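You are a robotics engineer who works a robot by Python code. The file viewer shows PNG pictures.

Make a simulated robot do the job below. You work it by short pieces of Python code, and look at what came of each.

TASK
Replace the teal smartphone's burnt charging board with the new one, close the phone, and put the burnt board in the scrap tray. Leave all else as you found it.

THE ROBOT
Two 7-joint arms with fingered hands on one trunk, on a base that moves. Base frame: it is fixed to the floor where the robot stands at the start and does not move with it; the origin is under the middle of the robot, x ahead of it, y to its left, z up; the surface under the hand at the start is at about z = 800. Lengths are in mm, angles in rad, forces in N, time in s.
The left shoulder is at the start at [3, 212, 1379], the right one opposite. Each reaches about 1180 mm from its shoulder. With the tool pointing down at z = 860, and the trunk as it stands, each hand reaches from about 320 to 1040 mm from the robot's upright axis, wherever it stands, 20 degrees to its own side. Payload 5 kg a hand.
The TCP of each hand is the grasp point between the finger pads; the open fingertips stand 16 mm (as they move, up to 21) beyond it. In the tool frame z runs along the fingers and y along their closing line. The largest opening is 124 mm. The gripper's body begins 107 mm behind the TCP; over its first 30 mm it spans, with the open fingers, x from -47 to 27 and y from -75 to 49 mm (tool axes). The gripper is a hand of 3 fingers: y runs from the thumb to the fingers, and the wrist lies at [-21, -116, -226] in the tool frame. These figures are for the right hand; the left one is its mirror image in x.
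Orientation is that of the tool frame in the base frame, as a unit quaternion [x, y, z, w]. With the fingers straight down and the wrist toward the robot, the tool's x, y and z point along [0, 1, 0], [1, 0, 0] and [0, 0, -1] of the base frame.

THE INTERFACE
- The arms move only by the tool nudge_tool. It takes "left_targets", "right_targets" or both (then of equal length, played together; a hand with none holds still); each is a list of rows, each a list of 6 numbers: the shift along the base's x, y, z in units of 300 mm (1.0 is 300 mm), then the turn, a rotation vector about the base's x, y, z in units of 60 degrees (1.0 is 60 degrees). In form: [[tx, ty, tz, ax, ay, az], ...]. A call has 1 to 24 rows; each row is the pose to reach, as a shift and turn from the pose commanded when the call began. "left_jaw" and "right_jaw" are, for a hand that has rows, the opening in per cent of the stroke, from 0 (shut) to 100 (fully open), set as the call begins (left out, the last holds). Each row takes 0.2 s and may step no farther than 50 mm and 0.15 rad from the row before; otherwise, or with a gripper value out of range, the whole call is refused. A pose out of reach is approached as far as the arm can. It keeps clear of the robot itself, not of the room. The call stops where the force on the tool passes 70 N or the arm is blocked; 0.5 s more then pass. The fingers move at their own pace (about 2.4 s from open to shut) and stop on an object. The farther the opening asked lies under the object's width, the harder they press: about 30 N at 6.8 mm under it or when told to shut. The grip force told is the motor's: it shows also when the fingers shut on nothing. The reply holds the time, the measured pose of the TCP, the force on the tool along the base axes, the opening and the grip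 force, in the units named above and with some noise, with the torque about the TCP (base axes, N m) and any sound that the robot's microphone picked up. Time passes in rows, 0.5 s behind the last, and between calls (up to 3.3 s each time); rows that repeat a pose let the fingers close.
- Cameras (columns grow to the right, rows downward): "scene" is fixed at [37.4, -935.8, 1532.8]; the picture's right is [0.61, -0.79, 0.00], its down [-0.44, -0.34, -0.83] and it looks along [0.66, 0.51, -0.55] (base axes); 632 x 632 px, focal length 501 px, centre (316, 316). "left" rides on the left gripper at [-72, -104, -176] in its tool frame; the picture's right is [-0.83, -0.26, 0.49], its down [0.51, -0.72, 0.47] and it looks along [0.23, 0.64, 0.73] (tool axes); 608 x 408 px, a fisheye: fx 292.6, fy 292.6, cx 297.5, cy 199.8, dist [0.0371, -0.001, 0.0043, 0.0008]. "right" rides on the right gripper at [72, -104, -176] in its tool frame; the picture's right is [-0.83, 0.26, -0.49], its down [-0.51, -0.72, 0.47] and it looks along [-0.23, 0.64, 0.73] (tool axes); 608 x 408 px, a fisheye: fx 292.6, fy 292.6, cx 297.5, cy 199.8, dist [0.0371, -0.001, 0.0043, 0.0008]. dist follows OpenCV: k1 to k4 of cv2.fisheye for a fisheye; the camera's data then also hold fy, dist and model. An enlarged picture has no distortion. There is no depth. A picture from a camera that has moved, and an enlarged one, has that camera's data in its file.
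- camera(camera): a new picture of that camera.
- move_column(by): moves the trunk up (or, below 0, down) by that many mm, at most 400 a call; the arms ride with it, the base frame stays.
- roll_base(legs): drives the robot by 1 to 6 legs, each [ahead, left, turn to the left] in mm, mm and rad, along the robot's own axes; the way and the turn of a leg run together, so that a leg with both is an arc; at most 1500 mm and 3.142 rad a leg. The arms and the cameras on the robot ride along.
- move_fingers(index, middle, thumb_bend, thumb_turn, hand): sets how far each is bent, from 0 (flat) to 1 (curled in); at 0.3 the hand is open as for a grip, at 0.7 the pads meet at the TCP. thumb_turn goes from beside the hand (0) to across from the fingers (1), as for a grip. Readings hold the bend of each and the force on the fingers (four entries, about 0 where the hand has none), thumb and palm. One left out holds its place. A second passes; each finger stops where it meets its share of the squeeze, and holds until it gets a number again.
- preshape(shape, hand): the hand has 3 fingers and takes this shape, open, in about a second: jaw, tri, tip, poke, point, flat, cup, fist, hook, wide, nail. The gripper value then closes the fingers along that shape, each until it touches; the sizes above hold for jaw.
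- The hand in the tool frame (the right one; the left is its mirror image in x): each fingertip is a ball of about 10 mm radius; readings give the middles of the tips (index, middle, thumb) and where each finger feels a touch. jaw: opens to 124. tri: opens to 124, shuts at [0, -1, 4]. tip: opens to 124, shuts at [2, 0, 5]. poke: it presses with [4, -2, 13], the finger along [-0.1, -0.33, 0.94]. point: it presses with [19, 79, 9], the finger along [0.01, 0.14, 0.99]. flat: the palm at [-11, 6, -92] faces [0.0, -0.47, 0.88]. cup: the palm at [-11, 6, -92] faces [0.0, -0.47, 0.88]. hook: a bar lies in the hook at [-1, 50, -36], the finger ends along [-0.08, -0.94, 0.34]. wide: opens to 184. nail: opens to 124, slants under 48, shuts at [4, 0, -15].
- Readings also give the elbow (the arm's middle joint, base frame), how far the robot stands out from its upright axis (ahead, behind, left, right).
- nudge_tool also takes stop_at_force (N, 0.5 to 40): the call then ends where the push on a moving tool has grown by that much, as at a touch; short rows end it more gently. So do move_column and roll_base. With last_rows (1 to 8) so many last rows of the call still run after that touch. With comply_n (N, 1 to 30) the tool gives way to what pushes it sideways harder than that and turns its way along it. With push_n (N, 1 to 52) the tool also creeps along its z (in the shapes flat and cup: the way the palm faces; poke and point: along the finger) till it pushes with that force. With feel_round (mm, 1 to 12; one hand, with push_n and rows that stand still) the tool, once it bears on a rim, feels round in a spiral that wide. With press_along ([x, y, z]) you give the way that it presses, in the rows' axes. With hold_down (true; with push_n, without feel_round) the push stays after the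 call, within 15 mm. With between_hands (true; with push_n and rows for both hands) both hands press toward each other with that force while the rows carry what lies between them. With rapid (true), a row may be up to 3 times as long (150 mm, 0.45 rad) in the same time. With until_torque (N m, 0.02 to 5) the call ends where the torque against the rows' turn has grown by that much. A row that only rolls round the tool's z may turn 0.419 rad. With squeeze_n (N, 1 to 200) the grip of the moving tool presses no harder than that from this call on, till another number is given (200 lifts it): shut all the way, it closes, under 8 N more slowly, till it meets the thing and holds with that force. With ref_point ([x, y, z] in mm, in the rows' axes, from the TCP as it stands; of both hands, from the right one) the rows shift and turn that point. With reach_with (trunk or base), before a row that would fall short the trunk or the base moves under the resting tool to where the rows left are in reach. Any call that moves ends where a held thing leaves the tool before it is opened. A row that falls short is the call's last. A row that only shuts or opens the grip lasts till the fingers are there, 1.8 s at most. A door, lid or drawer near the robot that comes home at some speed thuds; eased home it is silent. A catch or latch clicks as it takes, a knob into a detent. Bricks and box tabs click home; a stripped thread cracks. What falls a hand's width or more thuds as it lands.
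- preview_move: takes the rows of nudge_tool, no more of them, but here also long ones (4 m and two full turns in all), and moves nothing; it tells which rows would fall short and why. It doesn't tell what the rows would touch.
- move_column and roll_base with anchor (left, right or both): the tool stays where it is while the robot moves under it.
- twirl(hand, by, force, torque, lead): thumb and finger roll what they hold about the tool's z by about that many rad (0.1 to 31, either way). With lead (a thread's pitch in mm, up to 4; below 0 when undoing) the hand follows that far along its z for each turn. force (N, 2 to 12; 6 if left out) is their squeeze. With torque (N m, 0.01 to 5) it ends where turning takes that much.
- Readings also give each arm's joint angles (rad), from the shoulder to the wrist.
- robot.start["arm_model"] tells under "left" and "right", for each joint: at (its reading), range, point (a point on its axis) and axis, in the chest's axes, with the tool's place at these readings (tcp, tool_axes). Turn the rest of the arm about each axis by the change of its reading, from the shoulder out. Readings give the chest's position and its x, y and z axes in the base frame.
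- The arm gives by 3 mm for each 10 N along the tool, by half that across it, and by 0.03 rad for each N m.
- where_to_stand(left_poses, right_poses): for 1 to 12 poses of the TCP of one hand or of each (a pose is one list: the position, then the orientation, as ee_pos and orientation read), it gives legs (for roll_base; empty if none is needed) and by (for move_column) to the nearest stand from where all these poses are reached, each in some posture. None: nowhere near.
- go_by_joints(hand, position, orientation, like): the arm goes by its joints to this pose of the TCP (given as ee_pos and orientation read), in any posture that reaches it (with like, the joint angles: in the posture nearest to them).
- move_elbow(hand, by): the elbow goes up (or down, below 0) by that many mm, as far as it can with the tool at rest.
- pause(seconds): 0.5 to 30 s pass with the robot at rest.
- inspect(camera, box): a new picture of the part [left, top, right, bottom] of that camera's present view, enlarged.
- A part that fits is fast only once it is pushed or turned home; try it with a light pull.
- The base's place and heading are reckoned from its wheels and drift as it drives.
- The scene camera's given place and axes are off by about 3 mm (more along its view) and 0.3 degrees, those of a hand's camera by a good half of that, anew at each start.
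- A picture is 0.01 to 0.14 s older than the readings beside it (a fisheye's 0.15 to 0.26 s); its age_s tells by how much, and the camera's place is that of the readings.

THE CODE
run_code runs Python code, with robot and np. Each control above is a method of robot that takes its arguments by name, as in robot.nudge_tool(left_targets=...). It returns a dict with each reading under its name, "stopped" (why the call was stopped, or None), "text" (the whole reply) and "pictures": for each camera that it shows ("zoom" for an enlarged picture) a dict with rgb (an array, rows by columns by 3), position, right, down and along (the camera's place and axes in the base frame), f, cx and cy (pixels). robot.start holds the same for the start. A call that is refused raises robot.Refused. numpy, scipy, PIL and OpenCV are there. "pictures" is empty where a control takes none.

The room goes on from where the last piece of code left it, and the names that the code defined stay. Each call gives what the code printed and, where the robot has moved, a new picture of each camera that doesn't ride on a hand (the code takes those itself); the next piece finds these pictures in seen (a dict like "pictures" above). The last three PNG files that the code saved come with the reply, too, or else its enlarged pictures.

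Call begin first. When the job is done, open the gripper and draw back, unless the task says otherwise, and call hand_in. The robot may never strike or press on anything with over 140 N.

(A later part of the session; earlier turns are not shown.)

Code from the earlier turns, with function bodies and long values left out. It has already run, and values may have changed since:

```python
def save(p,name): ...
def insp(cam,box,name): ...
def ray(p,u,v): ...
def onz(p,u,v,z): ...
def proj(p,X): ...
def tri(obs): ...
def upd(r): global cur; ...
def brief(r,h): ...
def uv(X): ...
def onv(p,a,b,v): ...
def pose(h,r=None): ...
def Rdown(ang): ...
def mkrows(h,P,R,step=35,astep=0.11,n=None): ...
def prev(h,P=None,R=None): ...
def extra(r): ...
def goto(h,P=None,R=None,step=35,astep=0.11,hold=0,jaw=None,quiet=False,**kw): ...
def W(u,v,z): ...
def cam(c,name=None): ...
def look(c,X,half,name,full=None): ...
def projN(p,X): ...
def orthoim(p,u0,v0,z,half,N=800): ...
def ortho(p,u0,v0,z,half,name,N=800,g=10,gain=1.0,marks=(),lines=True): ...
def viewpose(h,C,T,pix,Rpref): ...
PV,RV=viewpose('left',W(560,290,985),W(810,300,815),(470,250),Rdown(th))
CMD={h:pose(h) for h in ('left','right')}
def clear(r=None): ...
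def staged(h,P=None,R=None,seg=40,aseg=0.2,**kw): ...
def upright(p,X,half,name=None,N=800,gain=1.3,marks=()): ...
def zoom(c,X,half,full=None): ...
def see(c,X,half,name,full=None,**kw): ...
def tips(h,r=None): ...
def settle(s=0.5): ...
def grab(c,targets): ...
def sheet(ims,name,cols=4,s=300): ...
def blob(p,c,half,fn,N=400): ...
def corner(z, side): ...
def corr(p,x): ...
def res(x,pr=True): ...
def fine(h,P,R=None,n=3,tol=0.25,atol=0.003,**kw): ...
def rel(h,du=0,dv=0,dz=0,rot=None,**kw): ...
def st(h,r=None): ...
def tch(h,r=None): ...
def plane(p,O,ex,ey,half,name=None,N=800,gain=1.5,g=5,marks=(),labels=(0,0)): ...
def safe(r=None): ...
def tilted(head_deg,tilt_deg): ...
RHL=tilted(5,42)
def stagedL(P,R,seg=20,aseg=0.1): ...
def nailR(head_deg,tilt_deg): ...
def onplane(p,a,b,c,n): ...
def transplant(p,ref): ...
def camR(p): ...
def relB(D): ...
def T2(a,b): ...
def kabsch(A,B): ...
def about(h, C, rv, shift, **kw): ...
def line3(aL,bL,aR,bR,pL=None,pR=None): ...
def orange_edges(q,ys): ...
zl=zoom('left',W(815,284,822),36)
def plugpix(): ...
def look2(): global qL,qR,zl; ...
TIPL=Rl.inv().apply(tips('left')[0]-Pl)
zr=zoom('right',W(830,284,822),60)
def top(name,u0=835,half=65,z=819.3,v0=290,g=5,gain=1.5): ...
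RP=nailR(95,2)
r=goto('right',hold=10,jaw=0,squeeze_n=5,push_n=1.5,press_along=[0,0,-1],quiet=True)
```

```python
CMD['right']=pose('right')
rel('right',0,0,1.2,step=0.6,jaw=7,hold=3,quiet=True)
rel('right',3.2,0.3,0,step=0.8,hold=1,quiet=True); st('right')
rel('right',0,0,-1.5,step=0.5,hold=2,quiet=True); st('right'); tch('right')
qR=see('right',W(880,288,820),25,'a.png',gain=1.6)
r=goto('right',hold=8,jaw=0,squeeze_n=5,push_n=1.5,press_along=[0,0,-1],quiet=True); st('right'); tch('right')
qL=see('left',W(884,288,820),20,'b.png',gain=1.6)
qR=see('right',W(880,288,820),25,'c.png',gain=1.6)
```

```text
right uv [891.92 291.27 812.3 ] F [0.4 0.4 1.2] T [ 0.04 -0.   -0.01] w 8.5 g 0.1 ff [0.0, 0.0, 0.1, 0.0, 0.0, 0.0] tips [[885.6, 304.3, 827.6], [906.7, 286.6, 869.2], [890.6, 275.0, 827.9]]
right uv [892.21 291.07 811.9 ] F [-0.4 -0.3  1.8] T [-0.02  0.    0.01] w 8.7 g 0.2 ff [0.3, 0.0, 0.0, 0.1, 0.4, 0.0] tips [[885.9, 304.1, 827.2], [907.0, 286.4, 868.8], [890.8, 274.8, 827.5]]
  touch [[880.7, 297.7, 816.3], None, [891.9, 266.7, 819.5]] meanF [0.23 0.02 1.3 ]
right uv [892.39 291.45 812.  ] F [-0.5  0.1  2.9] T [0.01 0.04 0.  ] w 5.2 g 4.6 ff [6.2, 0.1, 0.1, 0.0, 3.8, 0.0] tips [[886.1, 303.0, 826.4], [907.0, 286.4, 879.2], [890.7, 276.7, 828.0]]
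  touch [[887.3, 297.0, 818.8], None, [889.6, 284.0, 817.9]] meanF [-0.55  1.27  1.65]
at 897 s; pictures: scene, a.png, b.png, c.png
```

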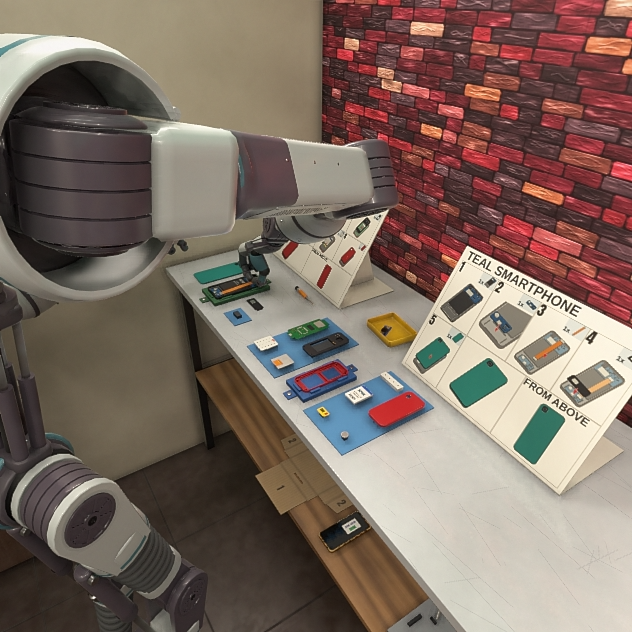

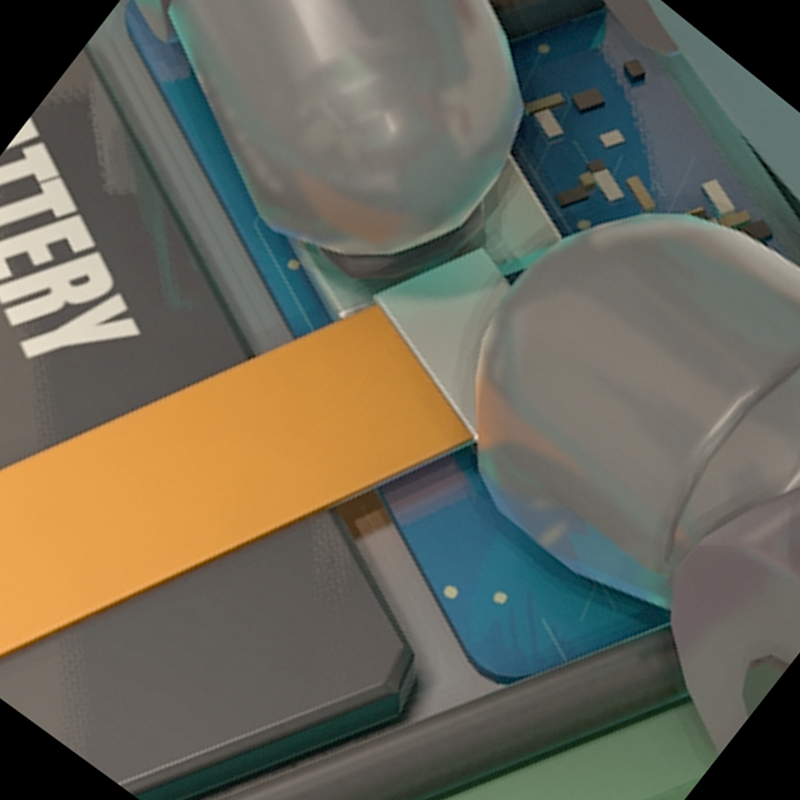

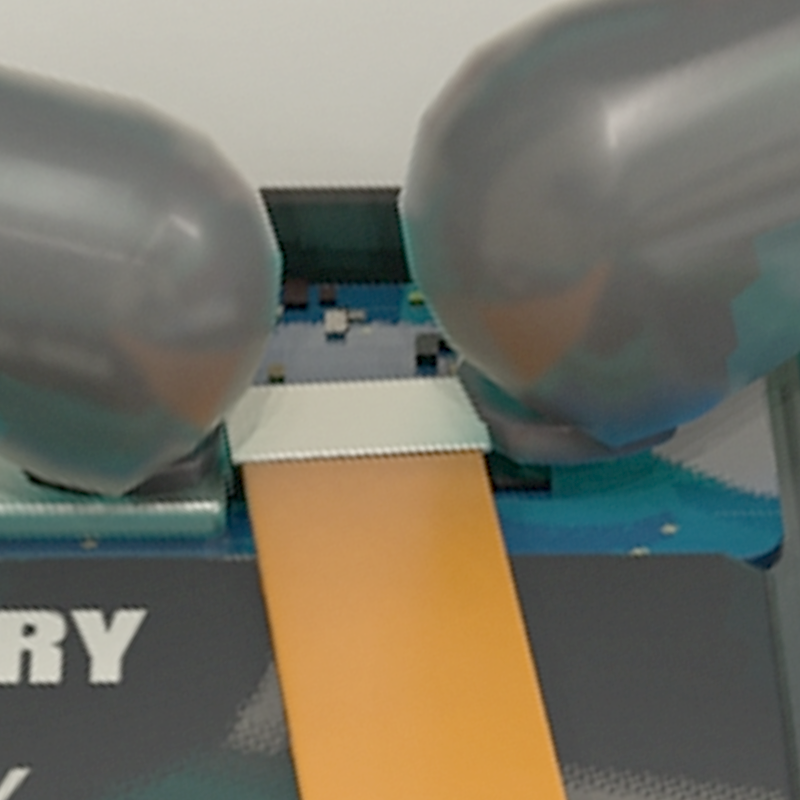

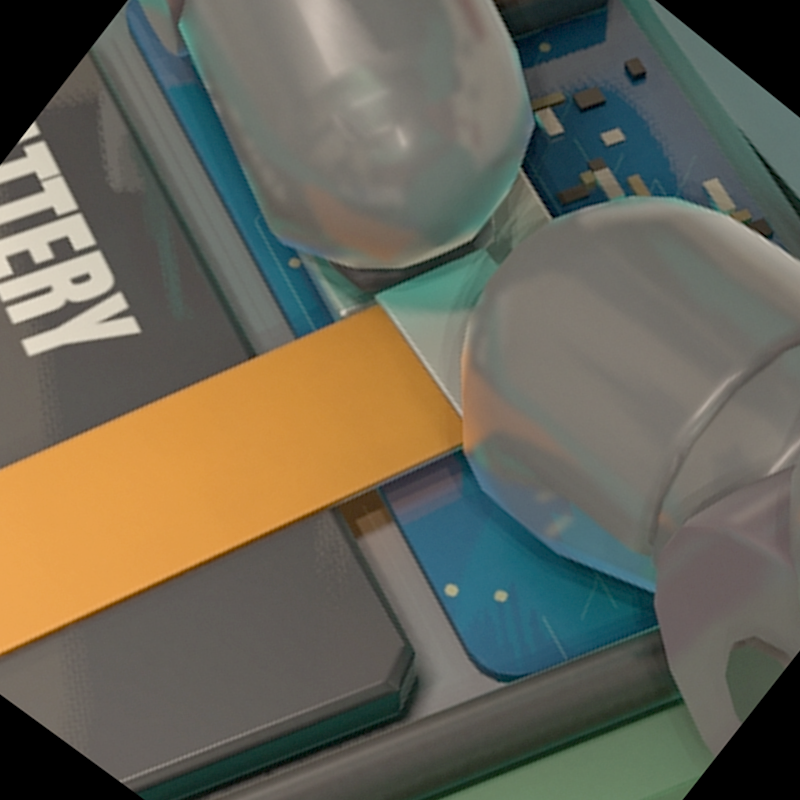

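```python
P=W(825,312,870)-RHL.apply(TIPL)
stagedL(P,RHL)
goto('left',W(840,311,833)-RHL.apply(TIPL),RHL,step=8,hold=1,quiet=True); st('left')
r=goto('left',hold=12,push_n=9,press_along=[0,0,-1],hold_down=True,quiet=True); st('left'); tch('left'); st('right')
pr=cam('right','R.png'); qR=see('right',W(835,288,820),55,'b.png',pr,gain=1.6)
```

```text
t=901.6 left pos=[880.3   4.2 868.3] q=[0.745, 0.564, 0.217, 0.284] F=[-1.3, -0.1, -0.8] T=[-0.01, -0.03, 0.03] w=0.3 g=0.0 stop=None uv [821.99 315.09 868.3 ] elb [169. 166. 933.]
left uv [836.86 315.05 831.4 ] F [0.2 0.2 0. ] T [ 0.04 -0.02  0.  ] w 0.3 g 0.1 ff [0.0, 0.1, 0.0, 0.0, 0.0, 0.0] tips [[841.2, 311.5, 828.7], [794.5, 323.6, 871.5], [801.7, 303.7, 866.1]]
left uv [836.22 314.48 827.8 ] F [-0.7 -1.1  8.1] T [-0.04 -0.05  0.  ] w 0.3 g 0.2 ff [8.7, 0.0, 0.1, 0.1, 0.1, 0.0] tips [[840.4, 310.4, 826.7], [793.8, 323.3, 867.8], [801.0, 303.3, 862.5]]
  touch [[841.3, 310.8, 818.8], None, None] meanF [-0.51 -0.11  7.83]
right uv [891.82 290.7  812.5 ] F [1.2 1.7 1.5] T [ 0.01  0.07 -0.02] w 5.7 g 5.0 ff [6.9, 0.1, 0.0, 0.0, 4.6, 0.0] tips [[885.4, 302.2, 827.4], [906.4, 285.6, 879.7], [889.8, 276.5, 828.1]]
at 906 s; pictures: scene, R.png, b.png
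```

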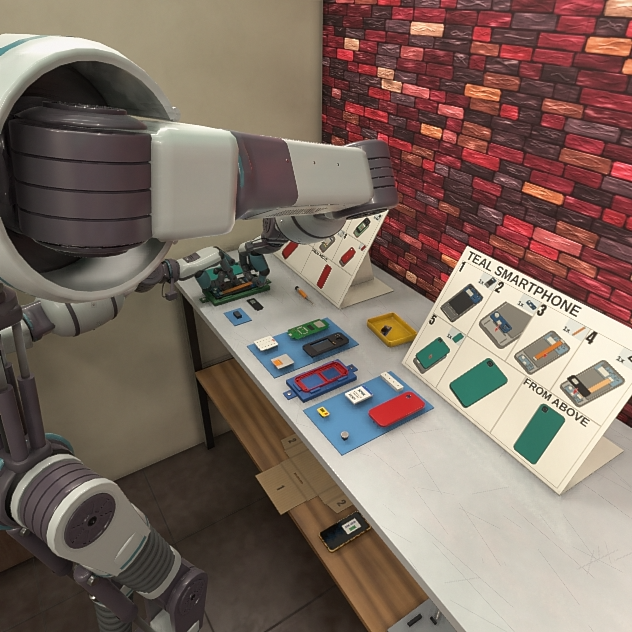

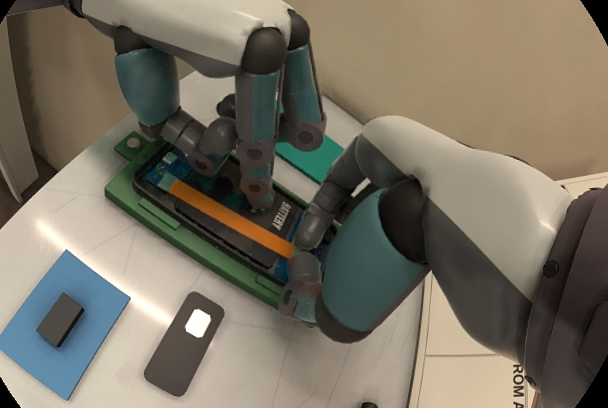

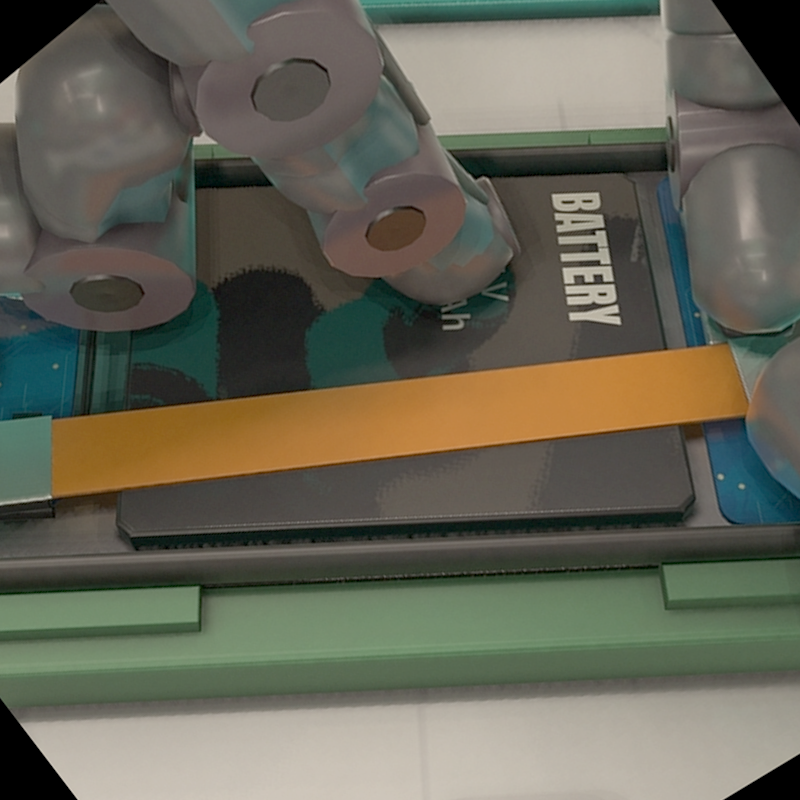

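```python
CMD['right']=pose('right')
for i in range(5):
    r=rel('right',0,0,1.2,step=0.6,quiet=True); st('right')
    if 'heard' in r['text']: break
    if r['right_gripper_width']<2.5: print('slipped'); break
qR=see('right',W(835,288,820),60,'b.png',gain=1.6)
```

```text
right uv [891.79 290.48 812.6 ] F [ 1.8  2.8 -1.1] T [ 0.06 -0.03 -0.01] w 5.6 g 5.4 ff [6.1, 0.0, 0.0, 0.0, 5.3, 0.1] tips [[885.3, 302.0, 827.5], [906.4, 285.4, 879.8], [889.8, 276.3, 828.2]]
right uv [891.17 290.99 812.7 ] F [-0.   3.7 -1.8] T [ 0.03 -0.02 -0.02] w 4.8 g 5.2 ff [5.6, 0.1, 0.0, 0.0, 6.0, 0.0] tips [[884.7, 302.5, 827.6], [905.8, 285.9, 879.9], [889.2, 276.8, 828.3]]
   >> heard: pop
right uv [890.82 290.22 815.1 ] F [ 0.2  0.6 -0.1] T [-0.01 -0.05 -0.01] w 5.4 g 5.6 ff [5.2, 0.0, 0.1, 0.1, 5.4, 0.1] tips [[884.4, 301.7, 830.0], [905.4, 285.2, 882.3], [888.9, 276.0, 830.7]]
at 909 s; pictures: scene, b.png
```

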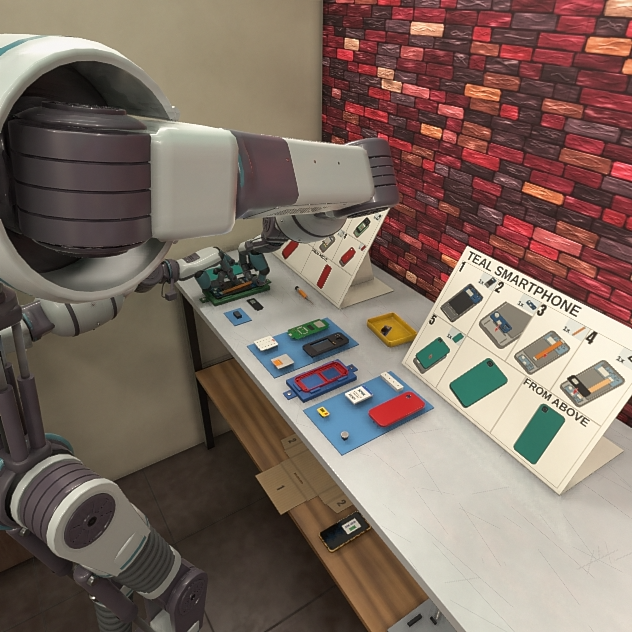

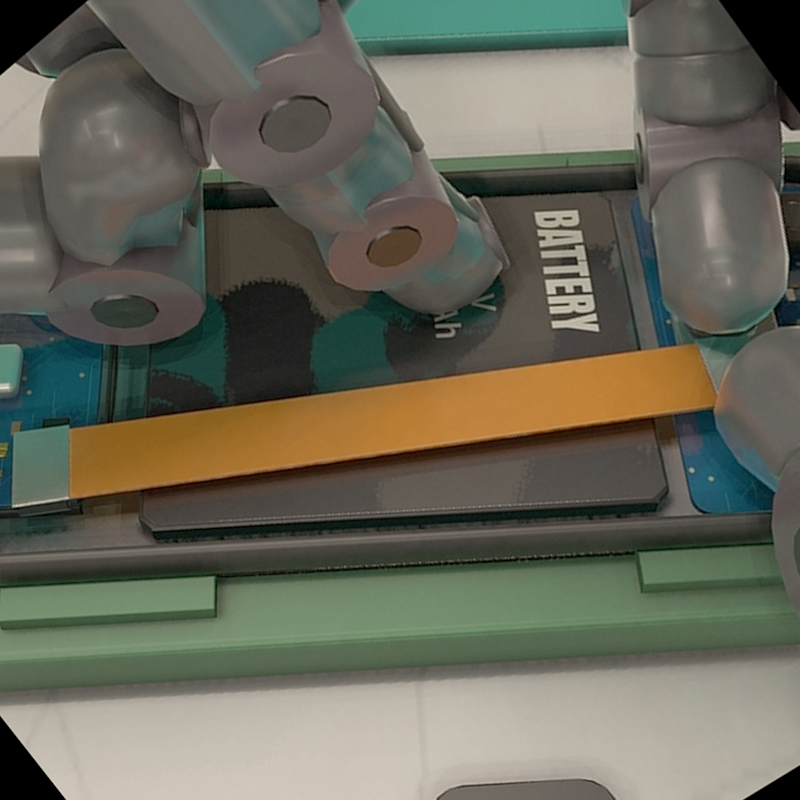

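```python
rel('right',0,0,4,step=1,quiet=True); st('right')
CMD['left']=pose('left')
rel('left',0,0,8,step=2,quiet=True); rel('left',-40,10,35,step=12,quiet=True)
stagedL(PV,RV); settle(0.5)
def look3():
    global qL,qR,zl,zr
    zl=zoom('left',W(822,284,822),40)
    qL=upright(zl,W(822,284,822),38,'a.png',gain=1.8)
    zr=zoom('right',W(830,286,822),68)
    qR=upright(zr,W(830,286,822),60,'b.png',gain=1.6)
look3(); st('right')
```

```text
right uv [890.91 289.72 820.3 ] F [0.6 0.8 0.1] T [-0.    0.01 -0.01] w 5.4 g 5.0 ff [5.3, 0.1, 0.0, 0.1, 5.3, 0.0] tips [[884.4, 301.2, 835.2], [905.5, 284.7, 887.5], [888.9, 275.5, 835.9]]
t=918.9 left pos=[828.9 121.1 917.3] q=[0.719, 0.603, 0.249, 0.237] F=[-0.4, 0.3, -0.4] T=[-0.02, -0.01, 0.01] w=0.3 g=0.0 stop=None uv [732.58 406.28 917.3 ] elb [108. 176. 946.]
right uv [891.33 290.3  818.4 ] F [-0.6 -0.2 -0.4] T [-0.02 -0.02 -0.02] w 3.9 g 5.0 ff [6.9, 0.0, 0.0, 0.0, 8.2, 0.0] tips [[884.3, 301.0, 831.9], [905.9, 285.2, 885.6], [890.0, 276.6, 835.5]]
at 919 s; pictures: scene, a.png, b.png
```

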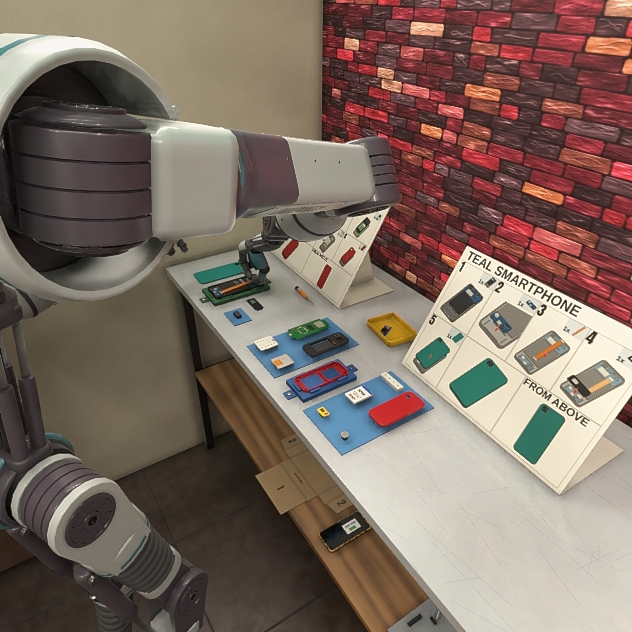

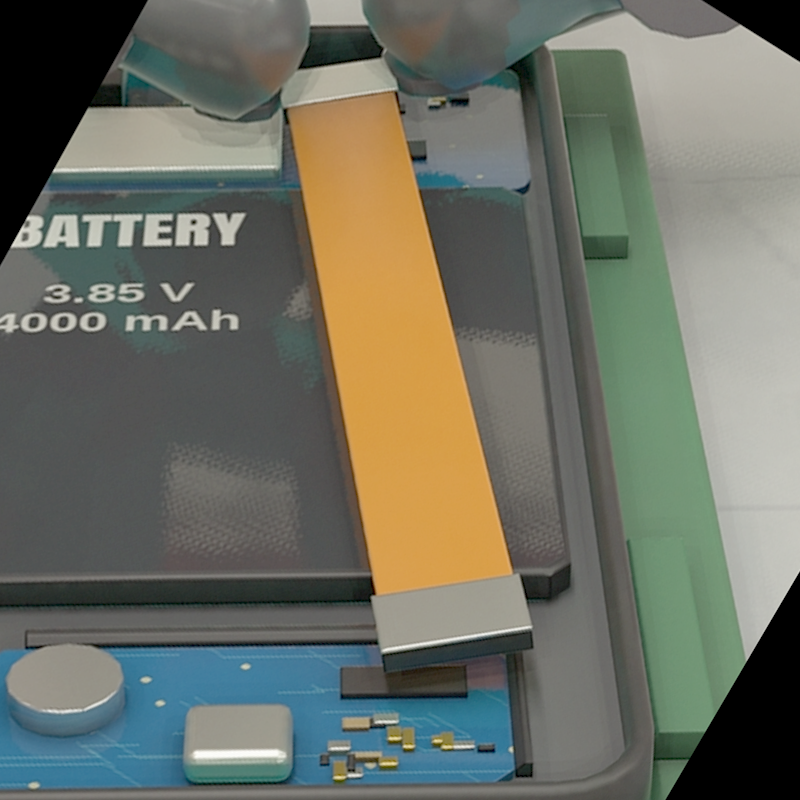

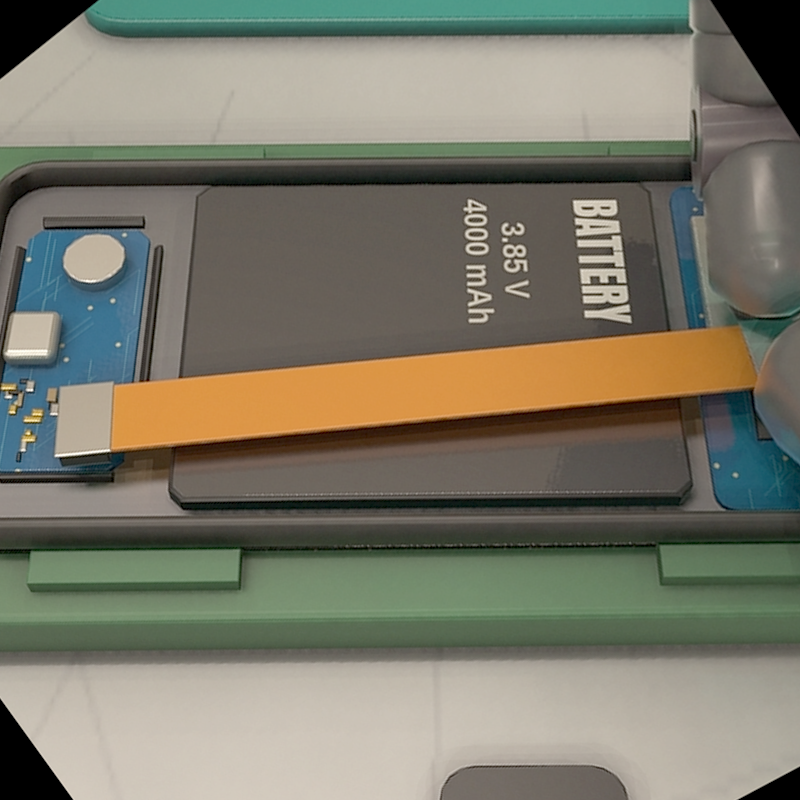

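```python
c=[T2((372,596),(114,381)),T2((519,574),(109,452)),T2((532,629),(54,456)),T2((384,652),(60,386))]
f=[T2((283,108),(739,325)),T2((398,89),(755,387))]
n_=np.mean(c,0); f_=np.mean(f,0); d=uv(f_-n_)
print('near',uv(n_),'far edge',uv(f_),'yaw',np.degrees(d[1]/d[0]),'pitch',np.degrees(d[2]/d[0]),'roll',np.degrees(uv(c[0]+c[3]-c[1]-c[2])[2]/26),np.degrees(uv(f[0]-f[1])[2]/13))
print('sock',uv(onz(qL,404,680,817)), 'upper right end',uv(onz(qL,426,148,817)))
print('battery corner', uv(T2((552,570),(183,496))))
r=goto('right',hold=2,squeeze_n=2.5,quiet=True); st('right')
```

```text
[787.11 287.5  824.12] 0.7
    [788.07 274.72 825.41] 0.45
    [780.22 274.08 825.29] 0.54
    [779.12 286.63 824.03] 0.77
    [881.62 296.72 824.34] 0.95
    [881.73 284.02 826.47] 0.93
near [783.63 280.73 824.71] far edge [881.68 290.37 825.4 ] yaw 5.632938635899799 pitch 0.4043447907211949 roll -5.619137975900802 -9.39921421813675
sock [784.02 284.23 817.  ] upper right end [884.7  280.13 817.  ]
    [798.11 271.13 818.89] 0.38
battery corner [798.11 271.13 818.89]
right uv [891.15 289.92 818.4 ] F [0.2 0.4 0.7] T [0.01 0.   0.01] w 4.6 g 2.5 ff [5.5, 0.1, 0.0, 0.0, 6.3, 0.1] tips [[883.4, 301.1, 833.1], [905.1, 284.3, 882.1], [889.4, 275.4, 834.1]]
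at 921 s; pictures: scene
```

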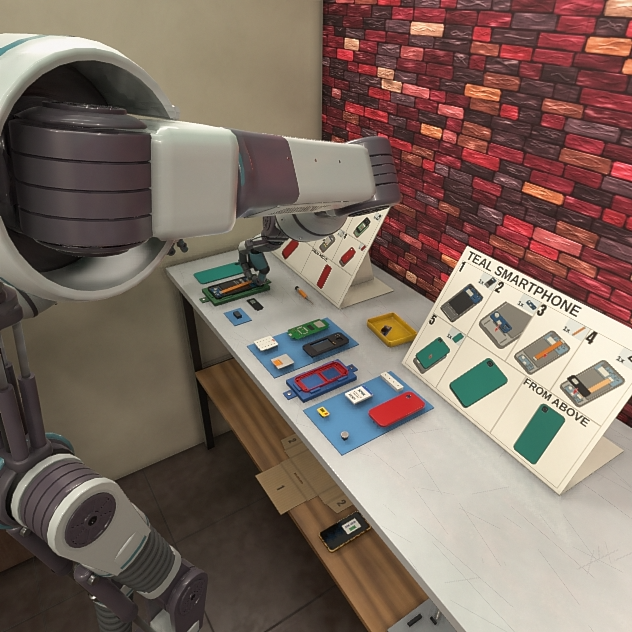

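```python
A=uv(onz(qL,570,563,818.7));B=uv(onz(qL,530,197,818.7)); print(A,B,np.degrees((B-A)[1]/(B-A)[0]))
C=n_+(f_-n_)*51/98
print(uv(C))
about('right',C,W(*np.radians([3,0,-5.0])),W(0.6,-0.7,0),step=1.5,astep=0.02,hold=2,quiet=True); st('right')
look3()
```

```text
[799.12 269.13 818.7 ] [869.47 269.22 818.7 ] 0.07515493046281811
[834.66 285.75 825.07]
right uv [891.57 284.84 820.3 ] F [ 0.2  0.2 -0.4] T [0. 0. 0.] w 4.6 g 2.6 ff [5.4, 0.1, 0.1, 0.0, 6.4, 0.0] tips [[884.7, 295.9, 835.5], [904.8, 274.8, 883.6], [888.6, 269.7, 835.3]]
at 923 s; pictures: scene, a.png, b.png
```

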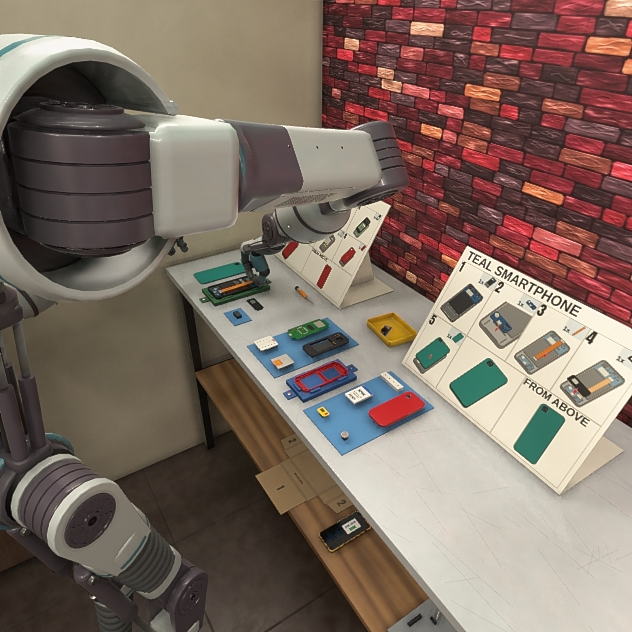

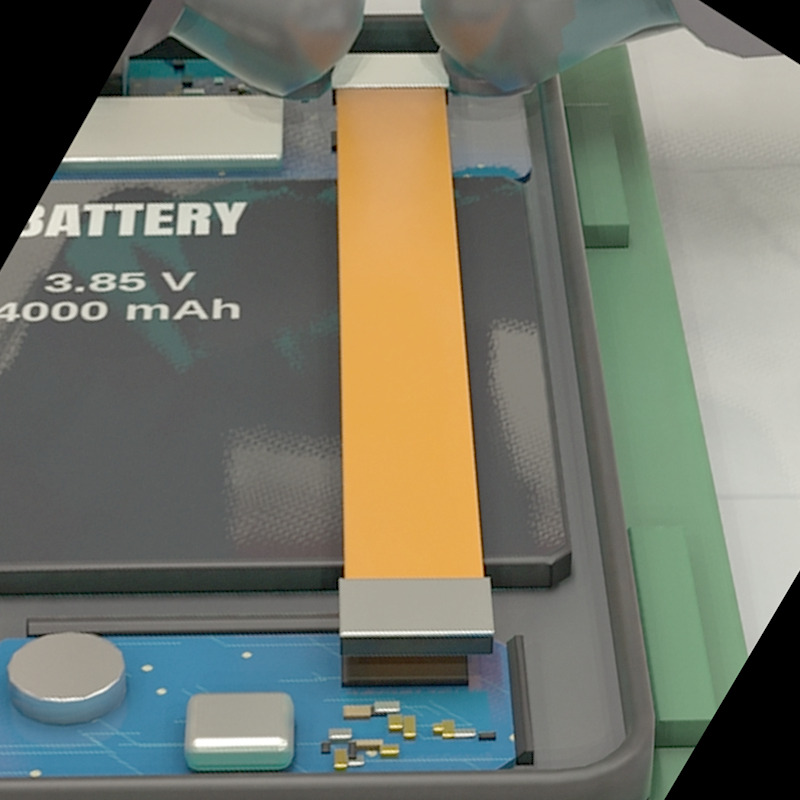

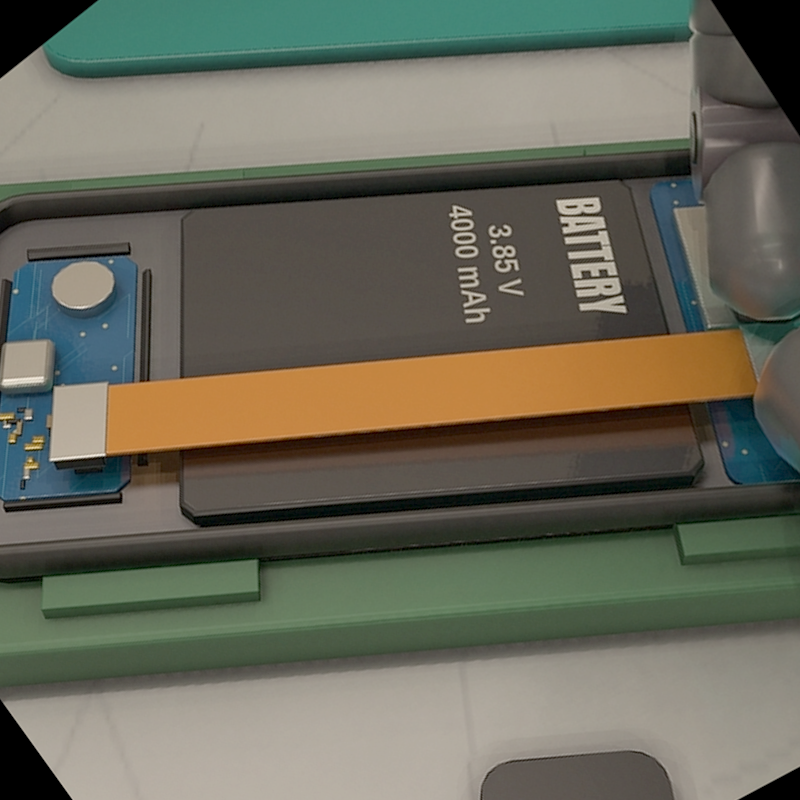

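```python
c=[T2((339,578),(108,382)),T2((491,577),(106,456)),T2((494,636),(50,459)),T2((340,637),(54,386))]
f=[T2((333,89),(742,328)),T2((448,88),(758,396))]
n_=np.mean(c,0); f_=np.mean(f,0); d=uv(f_-n_)
print('near',uv(n_),'far edge',uv(f_),'yaw',np.degrees(d[1]/d[0]),'pitch',np.degrees(d[2]/d[0]),'roll',np.degrees(uv(c[0]+c[3]-c[1]-c[2])[2]/26),np.degrees(uv(f[0]-f[1])[2]/13))
s=T2((468,680),(75,469)); print('socket near-right',uv(s))
print('sock',uv(onz(qL,405,668,uv(s)[2])), 'upper left end',uv(onz(qL,331.5,138,uv(s)[2])))
print('battery corners', uv(T2((553,559),(196,516))))
```

```text
[786.95 289.96 825.85] 0.27
    [787.12 276.99 825.64] 0.21
    [779.09 277.19 825.33] 0.38
    [778.93 290.   825.53] 0.41
    [882.26 290.95 826.22] 0.76
    [881.59 278.2  826.44] 0.63
near [783.02 283.54 825.59] far edge [881.93 284.57 826.33] yaw 0.6011532893590176 pitch 0.4325119873505449 roll 0.911904030631015 -0.9710878796342219
    [781.34 279.24 819.22] 0.42
socket near-right [781.34 279.24 819.22]
sock [782.72 284.21 819.22] upper left end [882.98 290.66 819.22]
    [799.21 270.49 818.92] 0.22
battery corners [799.21 270.49 818.92]
at 923 s; pictures: none, as the robot has not moved
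```

```python
rel('right',0.2,0.9,-3,step=0.8,hold=1,quiet=True); st('right')
look3()
```

```text
right uv [891.76 285.76 816.8 ] F [-0.2 -0.1 -1. ] T [ 0.    0.02 -0.03] w 4.6 g 3.0 ff [5.5, 0.1, 0.0, 0.1, 6.2, 0.0] tips [[884.9, 296.8, 832.0], [905.0, 275.8, 880.1], [888.8, 270.6, 831.8]]
at 924 s; pictures: scene, a.png, b.png
```

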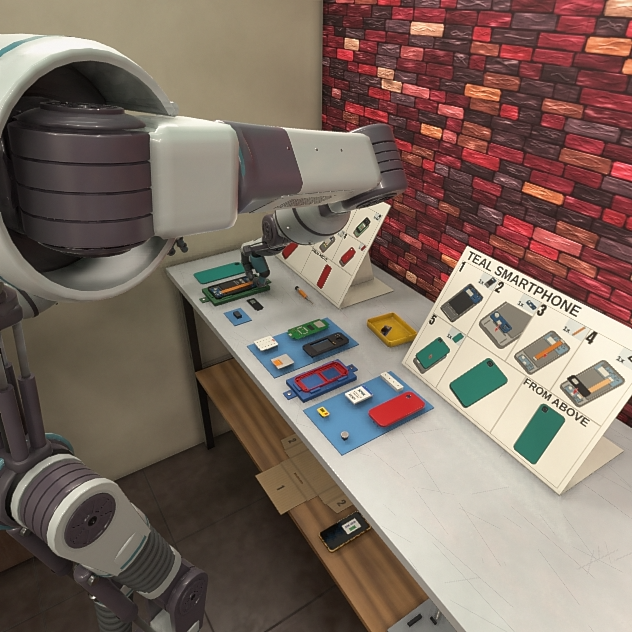

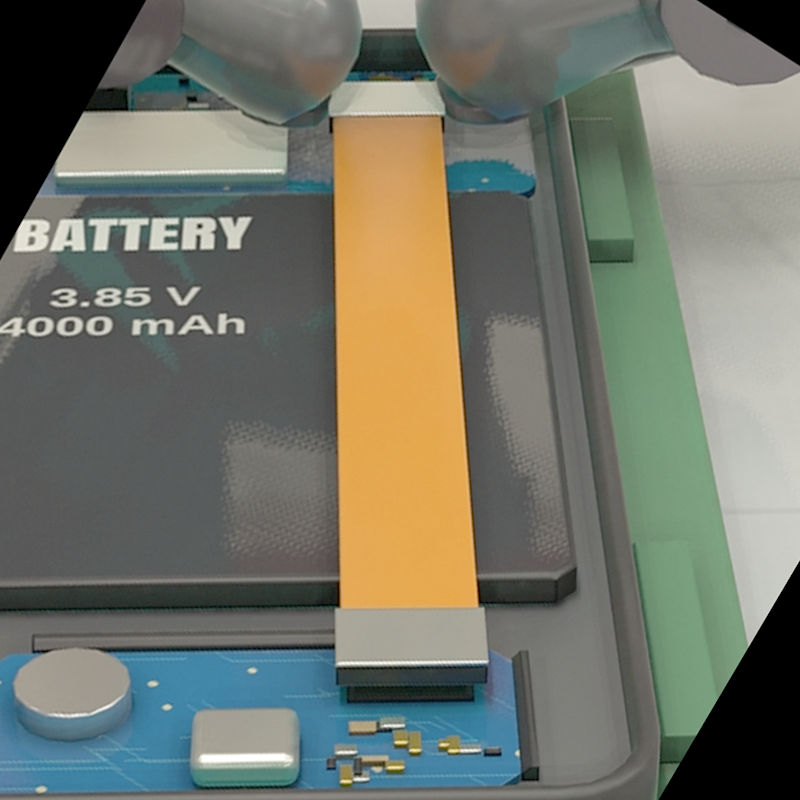

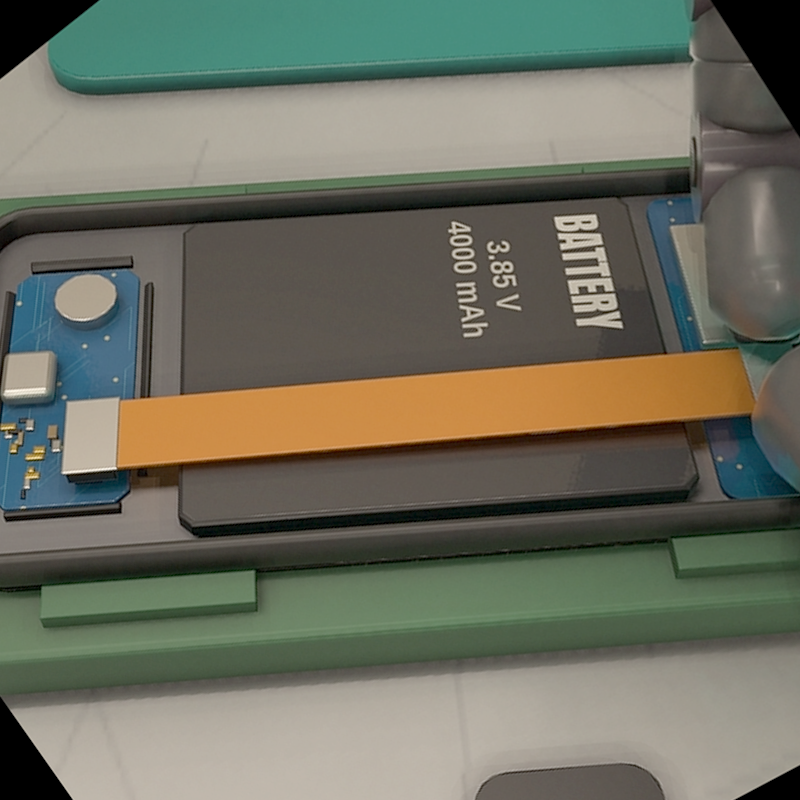

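```python
for i in range(5):
    r=rel('right',0,0,-0.9,step=0.45,hold=1,quiet=True); st('right')
    if 'heard' in r['text'] or r['right_wrist_force'][2]>3: break
tch('right'); look3()
```

```text
right uv [891.29 285.59 816.3 ] F [ 1.1 -0.  -0.9] T [-0.01 -0.   -0.01] w 4.6 g 2.2 ff [5.5, 0.0, 0.0, 0.0, 6.4, 0.0] tips [[884.5, 296.6, 831.5], [904.6, 275.6, 879.6], [888.3, 270.4, 831.3]]
   >> heard: snap
right uv [891.8  286.21 814.8 ] F [-0.  -1.6  1.9] T [-0.05  0.    0.  ] w 4.6 g 2.1 ff [6.2, 0.0, 0.0, 0.0, 8.5, 0.0] tips [[885.0, 297.2, 830.0], [905.1, 276.2, 878.1], [888.8, 271.1, 829.8]]
  touch [[888.0, 291.7, 820.5], None, [888.0, 274.9, 820.1]] meanF None
at 925 s; pictures: scene, a.png, b.png
```

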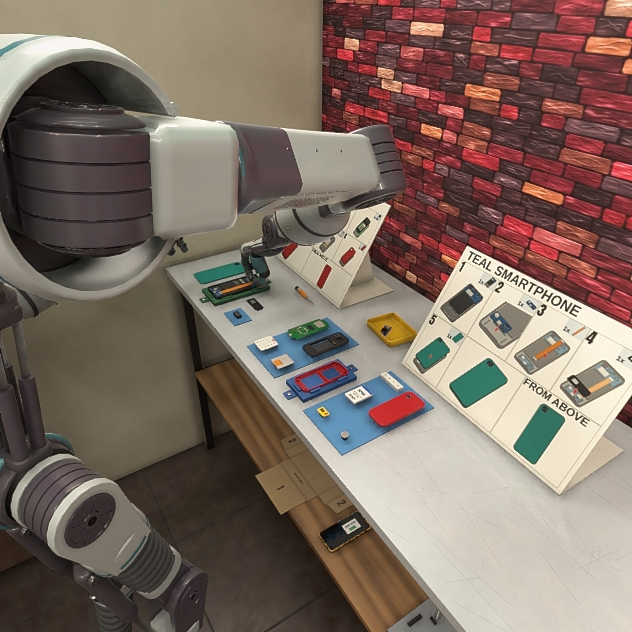

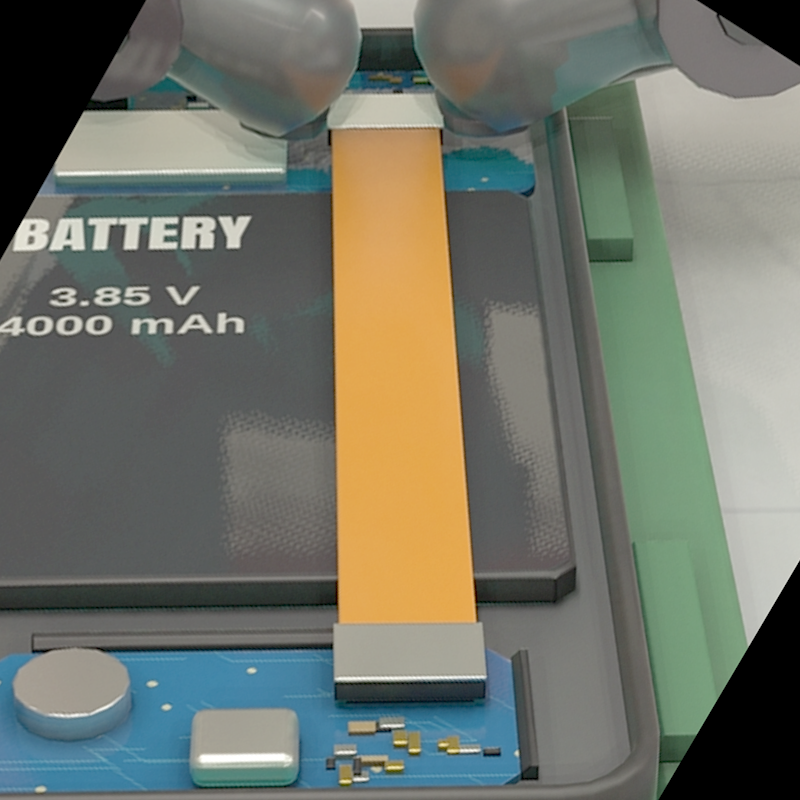

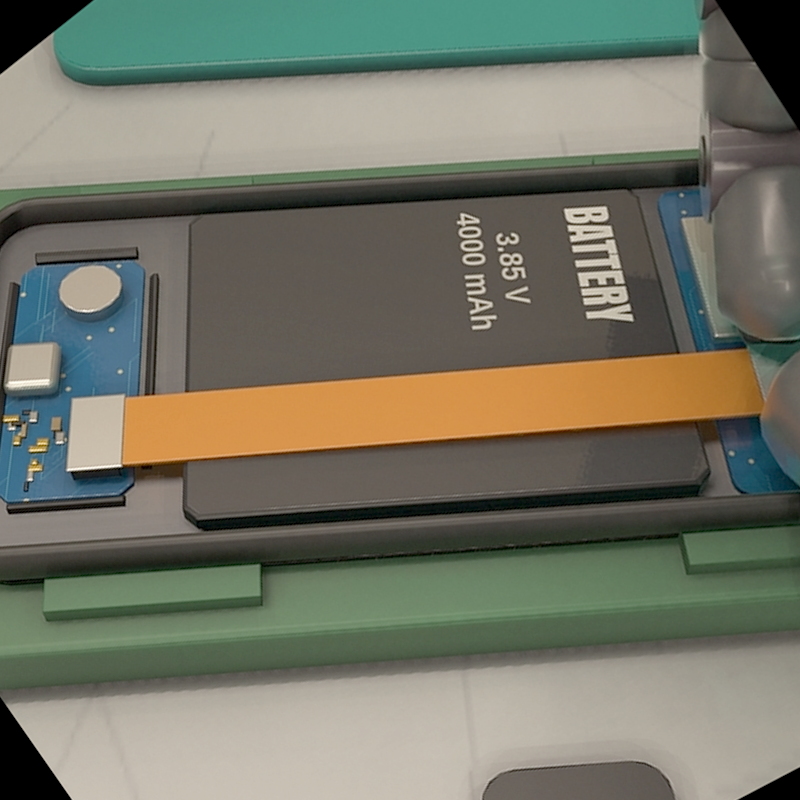

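```python
P=W(835,287,870)-RHL.apply(TIPL)
stagedL(P,RHL)
goto('left',W(853,286.5,836)-RHL.apply(TIPL),RHL,step=8,hold=1,quiet=True); st('left')
qR=see('right',W(860,286,825),35,'a.png',gain=1.6)
```

```text
t=932.1 left pos=[877.8 -22.5 865.7] q=[0.747, 0.562, 0.216, 0.283] F=[0.1, -0.9, 0.5] T=[0.01, 0.01, -0.02] w=0.3 g=0.1 stop=None uv [829.09 289.23 865.7 ] elb [173. 146. 922.]
left uv [847.28 288.62 831.  ] F [0.1 0.4 0.5] T [-0.01 -0.04 -0.01] w 0.3 g 0.1 ff [0.5, 0.0, 0.0, 0.1, 0.0, 0.0] tips [[852.1, 284.8, 828.5], [805.1, 297.4, 871.3], [812.2, 277.5, 865.9]]
at 933 s; pictures: scene, a.png
```

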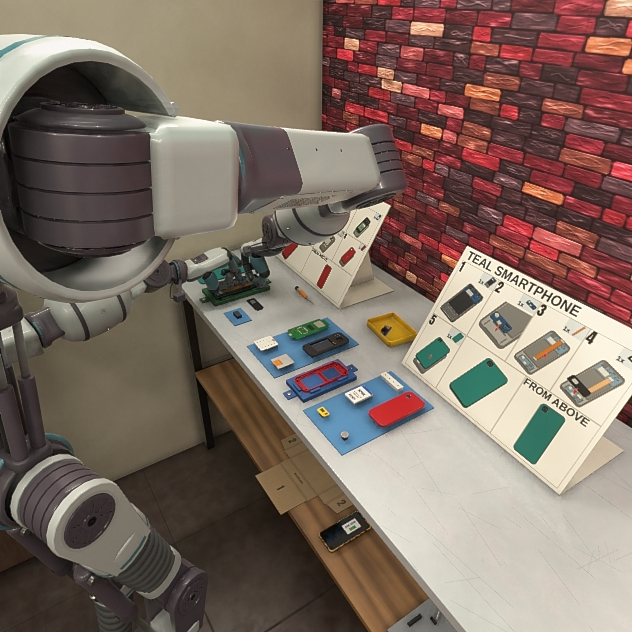

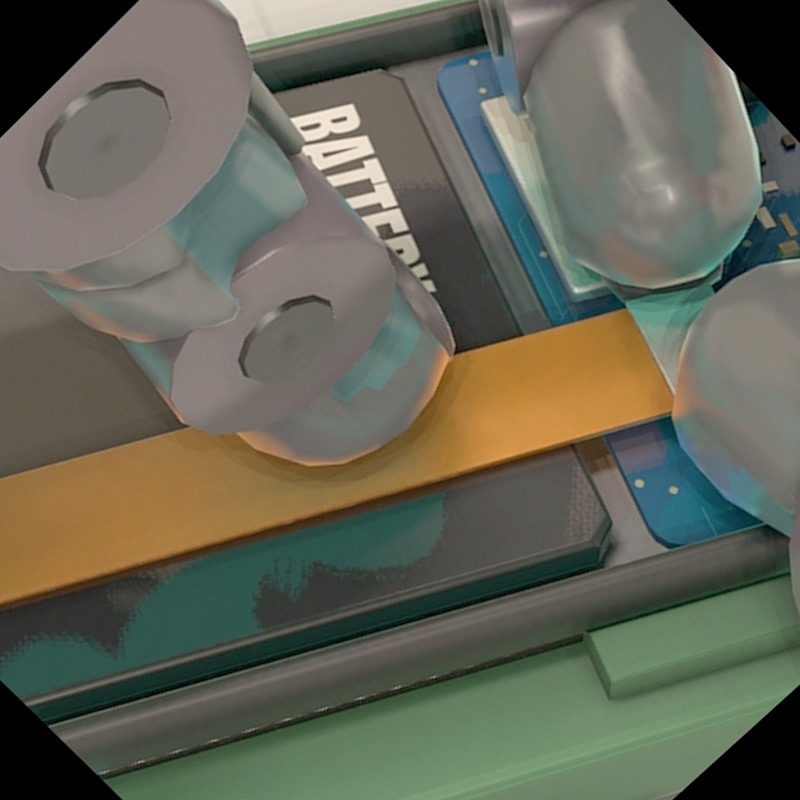

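```python
CMD['left']=pose('left')
r=goto('left',hold=10,push_n=9,press_along=[0,0,-1],hold_down=True,quiet=True); st('left'); tch('left'); st('right')
r=goto('right',hold=6,jaw=10,quiet=True); st('right'); tch('right')
qR=see('right',W(875,286,822),25,'a.png',gain=1.6)
```

```text
left uv [848.11 289.26 828.  ] F [ 0.2 -0.2  8.4] T [-0.05 -0.05 -0.02] w 0.3 g 0.0 ff [8.4, 0.0, 0.0, 0.0, 0.1, 0.0] tips [[852.9, 285.5, 825.5], [805.7, 297.8, 868.1], [812.9, 277.9, 862.7]]
  touch [[852.3, 285.9, 819.0], None, None] meanF [-0.78  0.05  7.9 ]
right uv [891.75 286.08 814.4 ] F [ 0.7  1.  -1.9] T [-0.15  0.01 -0.06] w 4.2 g 2.9 ff [8.3, 0.1, 0.0, 0.1, 19.1, 0.1] tips [[886.1, 298.1, 829.7], [905.3, 277.0, 876.3], [887.9, 271.9, 828.8]]
   >> heard: pop
right uv [891.18 285.87 816.  ] F [1.3 0.9 1.2] T [-0.03 -0.01 -0.01] w 11.2 g 0.1 ff [0.1, 0.0, 0.0, 0.0, 1.6, 0.1] tips [[884.6, 301.1, 831.7], [904.0, 275.2, 877.3], [887.2, 268.6, 831.6]]
  touch [None, None, [888.8, 266.1, 820.5]] meanF [0.1  0.88 0.27]
at 939 s; pictures: scene, a.png
```

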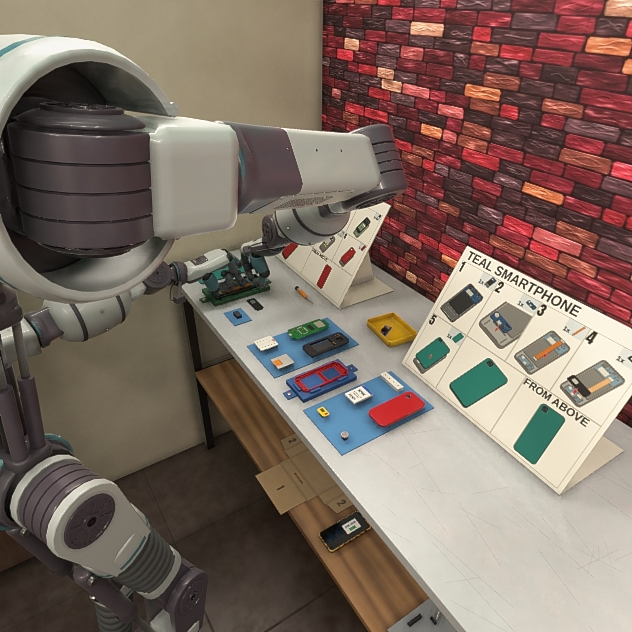

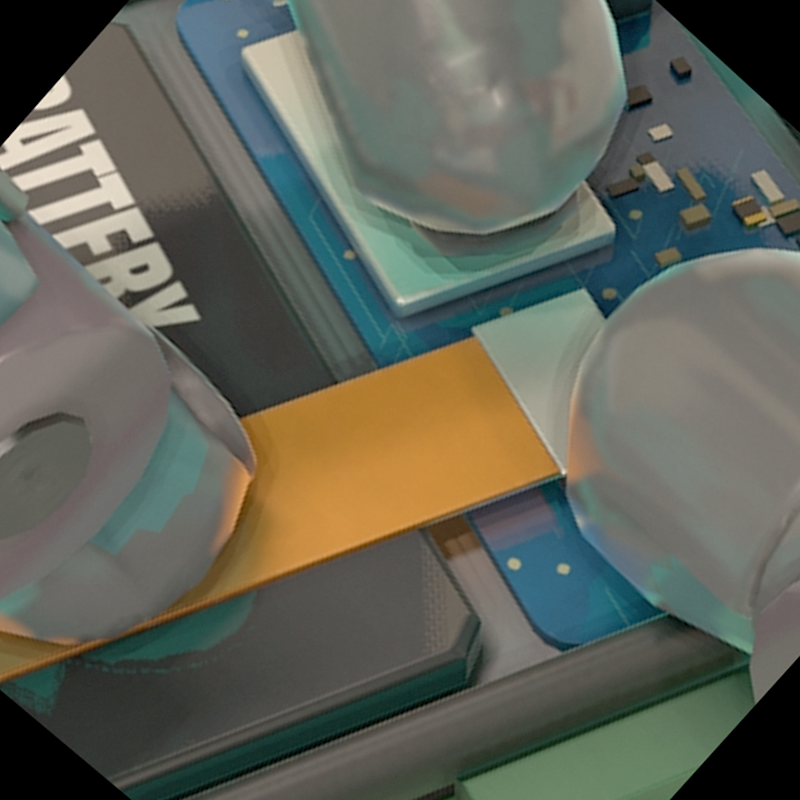

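```python
CMD['right']=pose('right')
r=rel('right',0,-0.5,3,step=1,quiet=True); st('right')
r=rel('right',0,0,12,step=3,quiet=True); print(uv(r['left_wrist_force']))
r=rel('right',12,-10,25,step=8,hold=2,quiet=True); st('left')
zr=zoom('right',W(860,284,822),45); ortho(zr,860,284,819.5,42,'a.png',gain=1.8,g=5,lines=False)
qL=see('left',W(800,285,820),35,'b.png',gain=1.6)
```

```text
right uv [892.68 284.18 817.2 ] F [-0.1 -0.5  0.3] T [-0.   -0.02  0.01] w 13.4 g 0.0 ff [0.0, 0.1, 0.0, 0.0, 0.1, 0.0] tips [[887.6, 298.9, 833.8], [906.3, 273.5, 873.5], [890.1, 265.8, 832.4]]
[2.75 0.93 9.5 ]
left uv [849.32 290.57 828.2 ] F [ 1.9  2.4 10.4] T [-0.08 -0.05  0.03] w 0.3 g 0.0 ff [10.5, 0.0, 0.0, 0.0, 0.1, 0.0] tips [[850.3, 284.9, 824.5], [806.8, 299.1, 868.1], [814.0, 279.2, 862.7]]
at 944 s; pictures: scene, a.png, b.png
```

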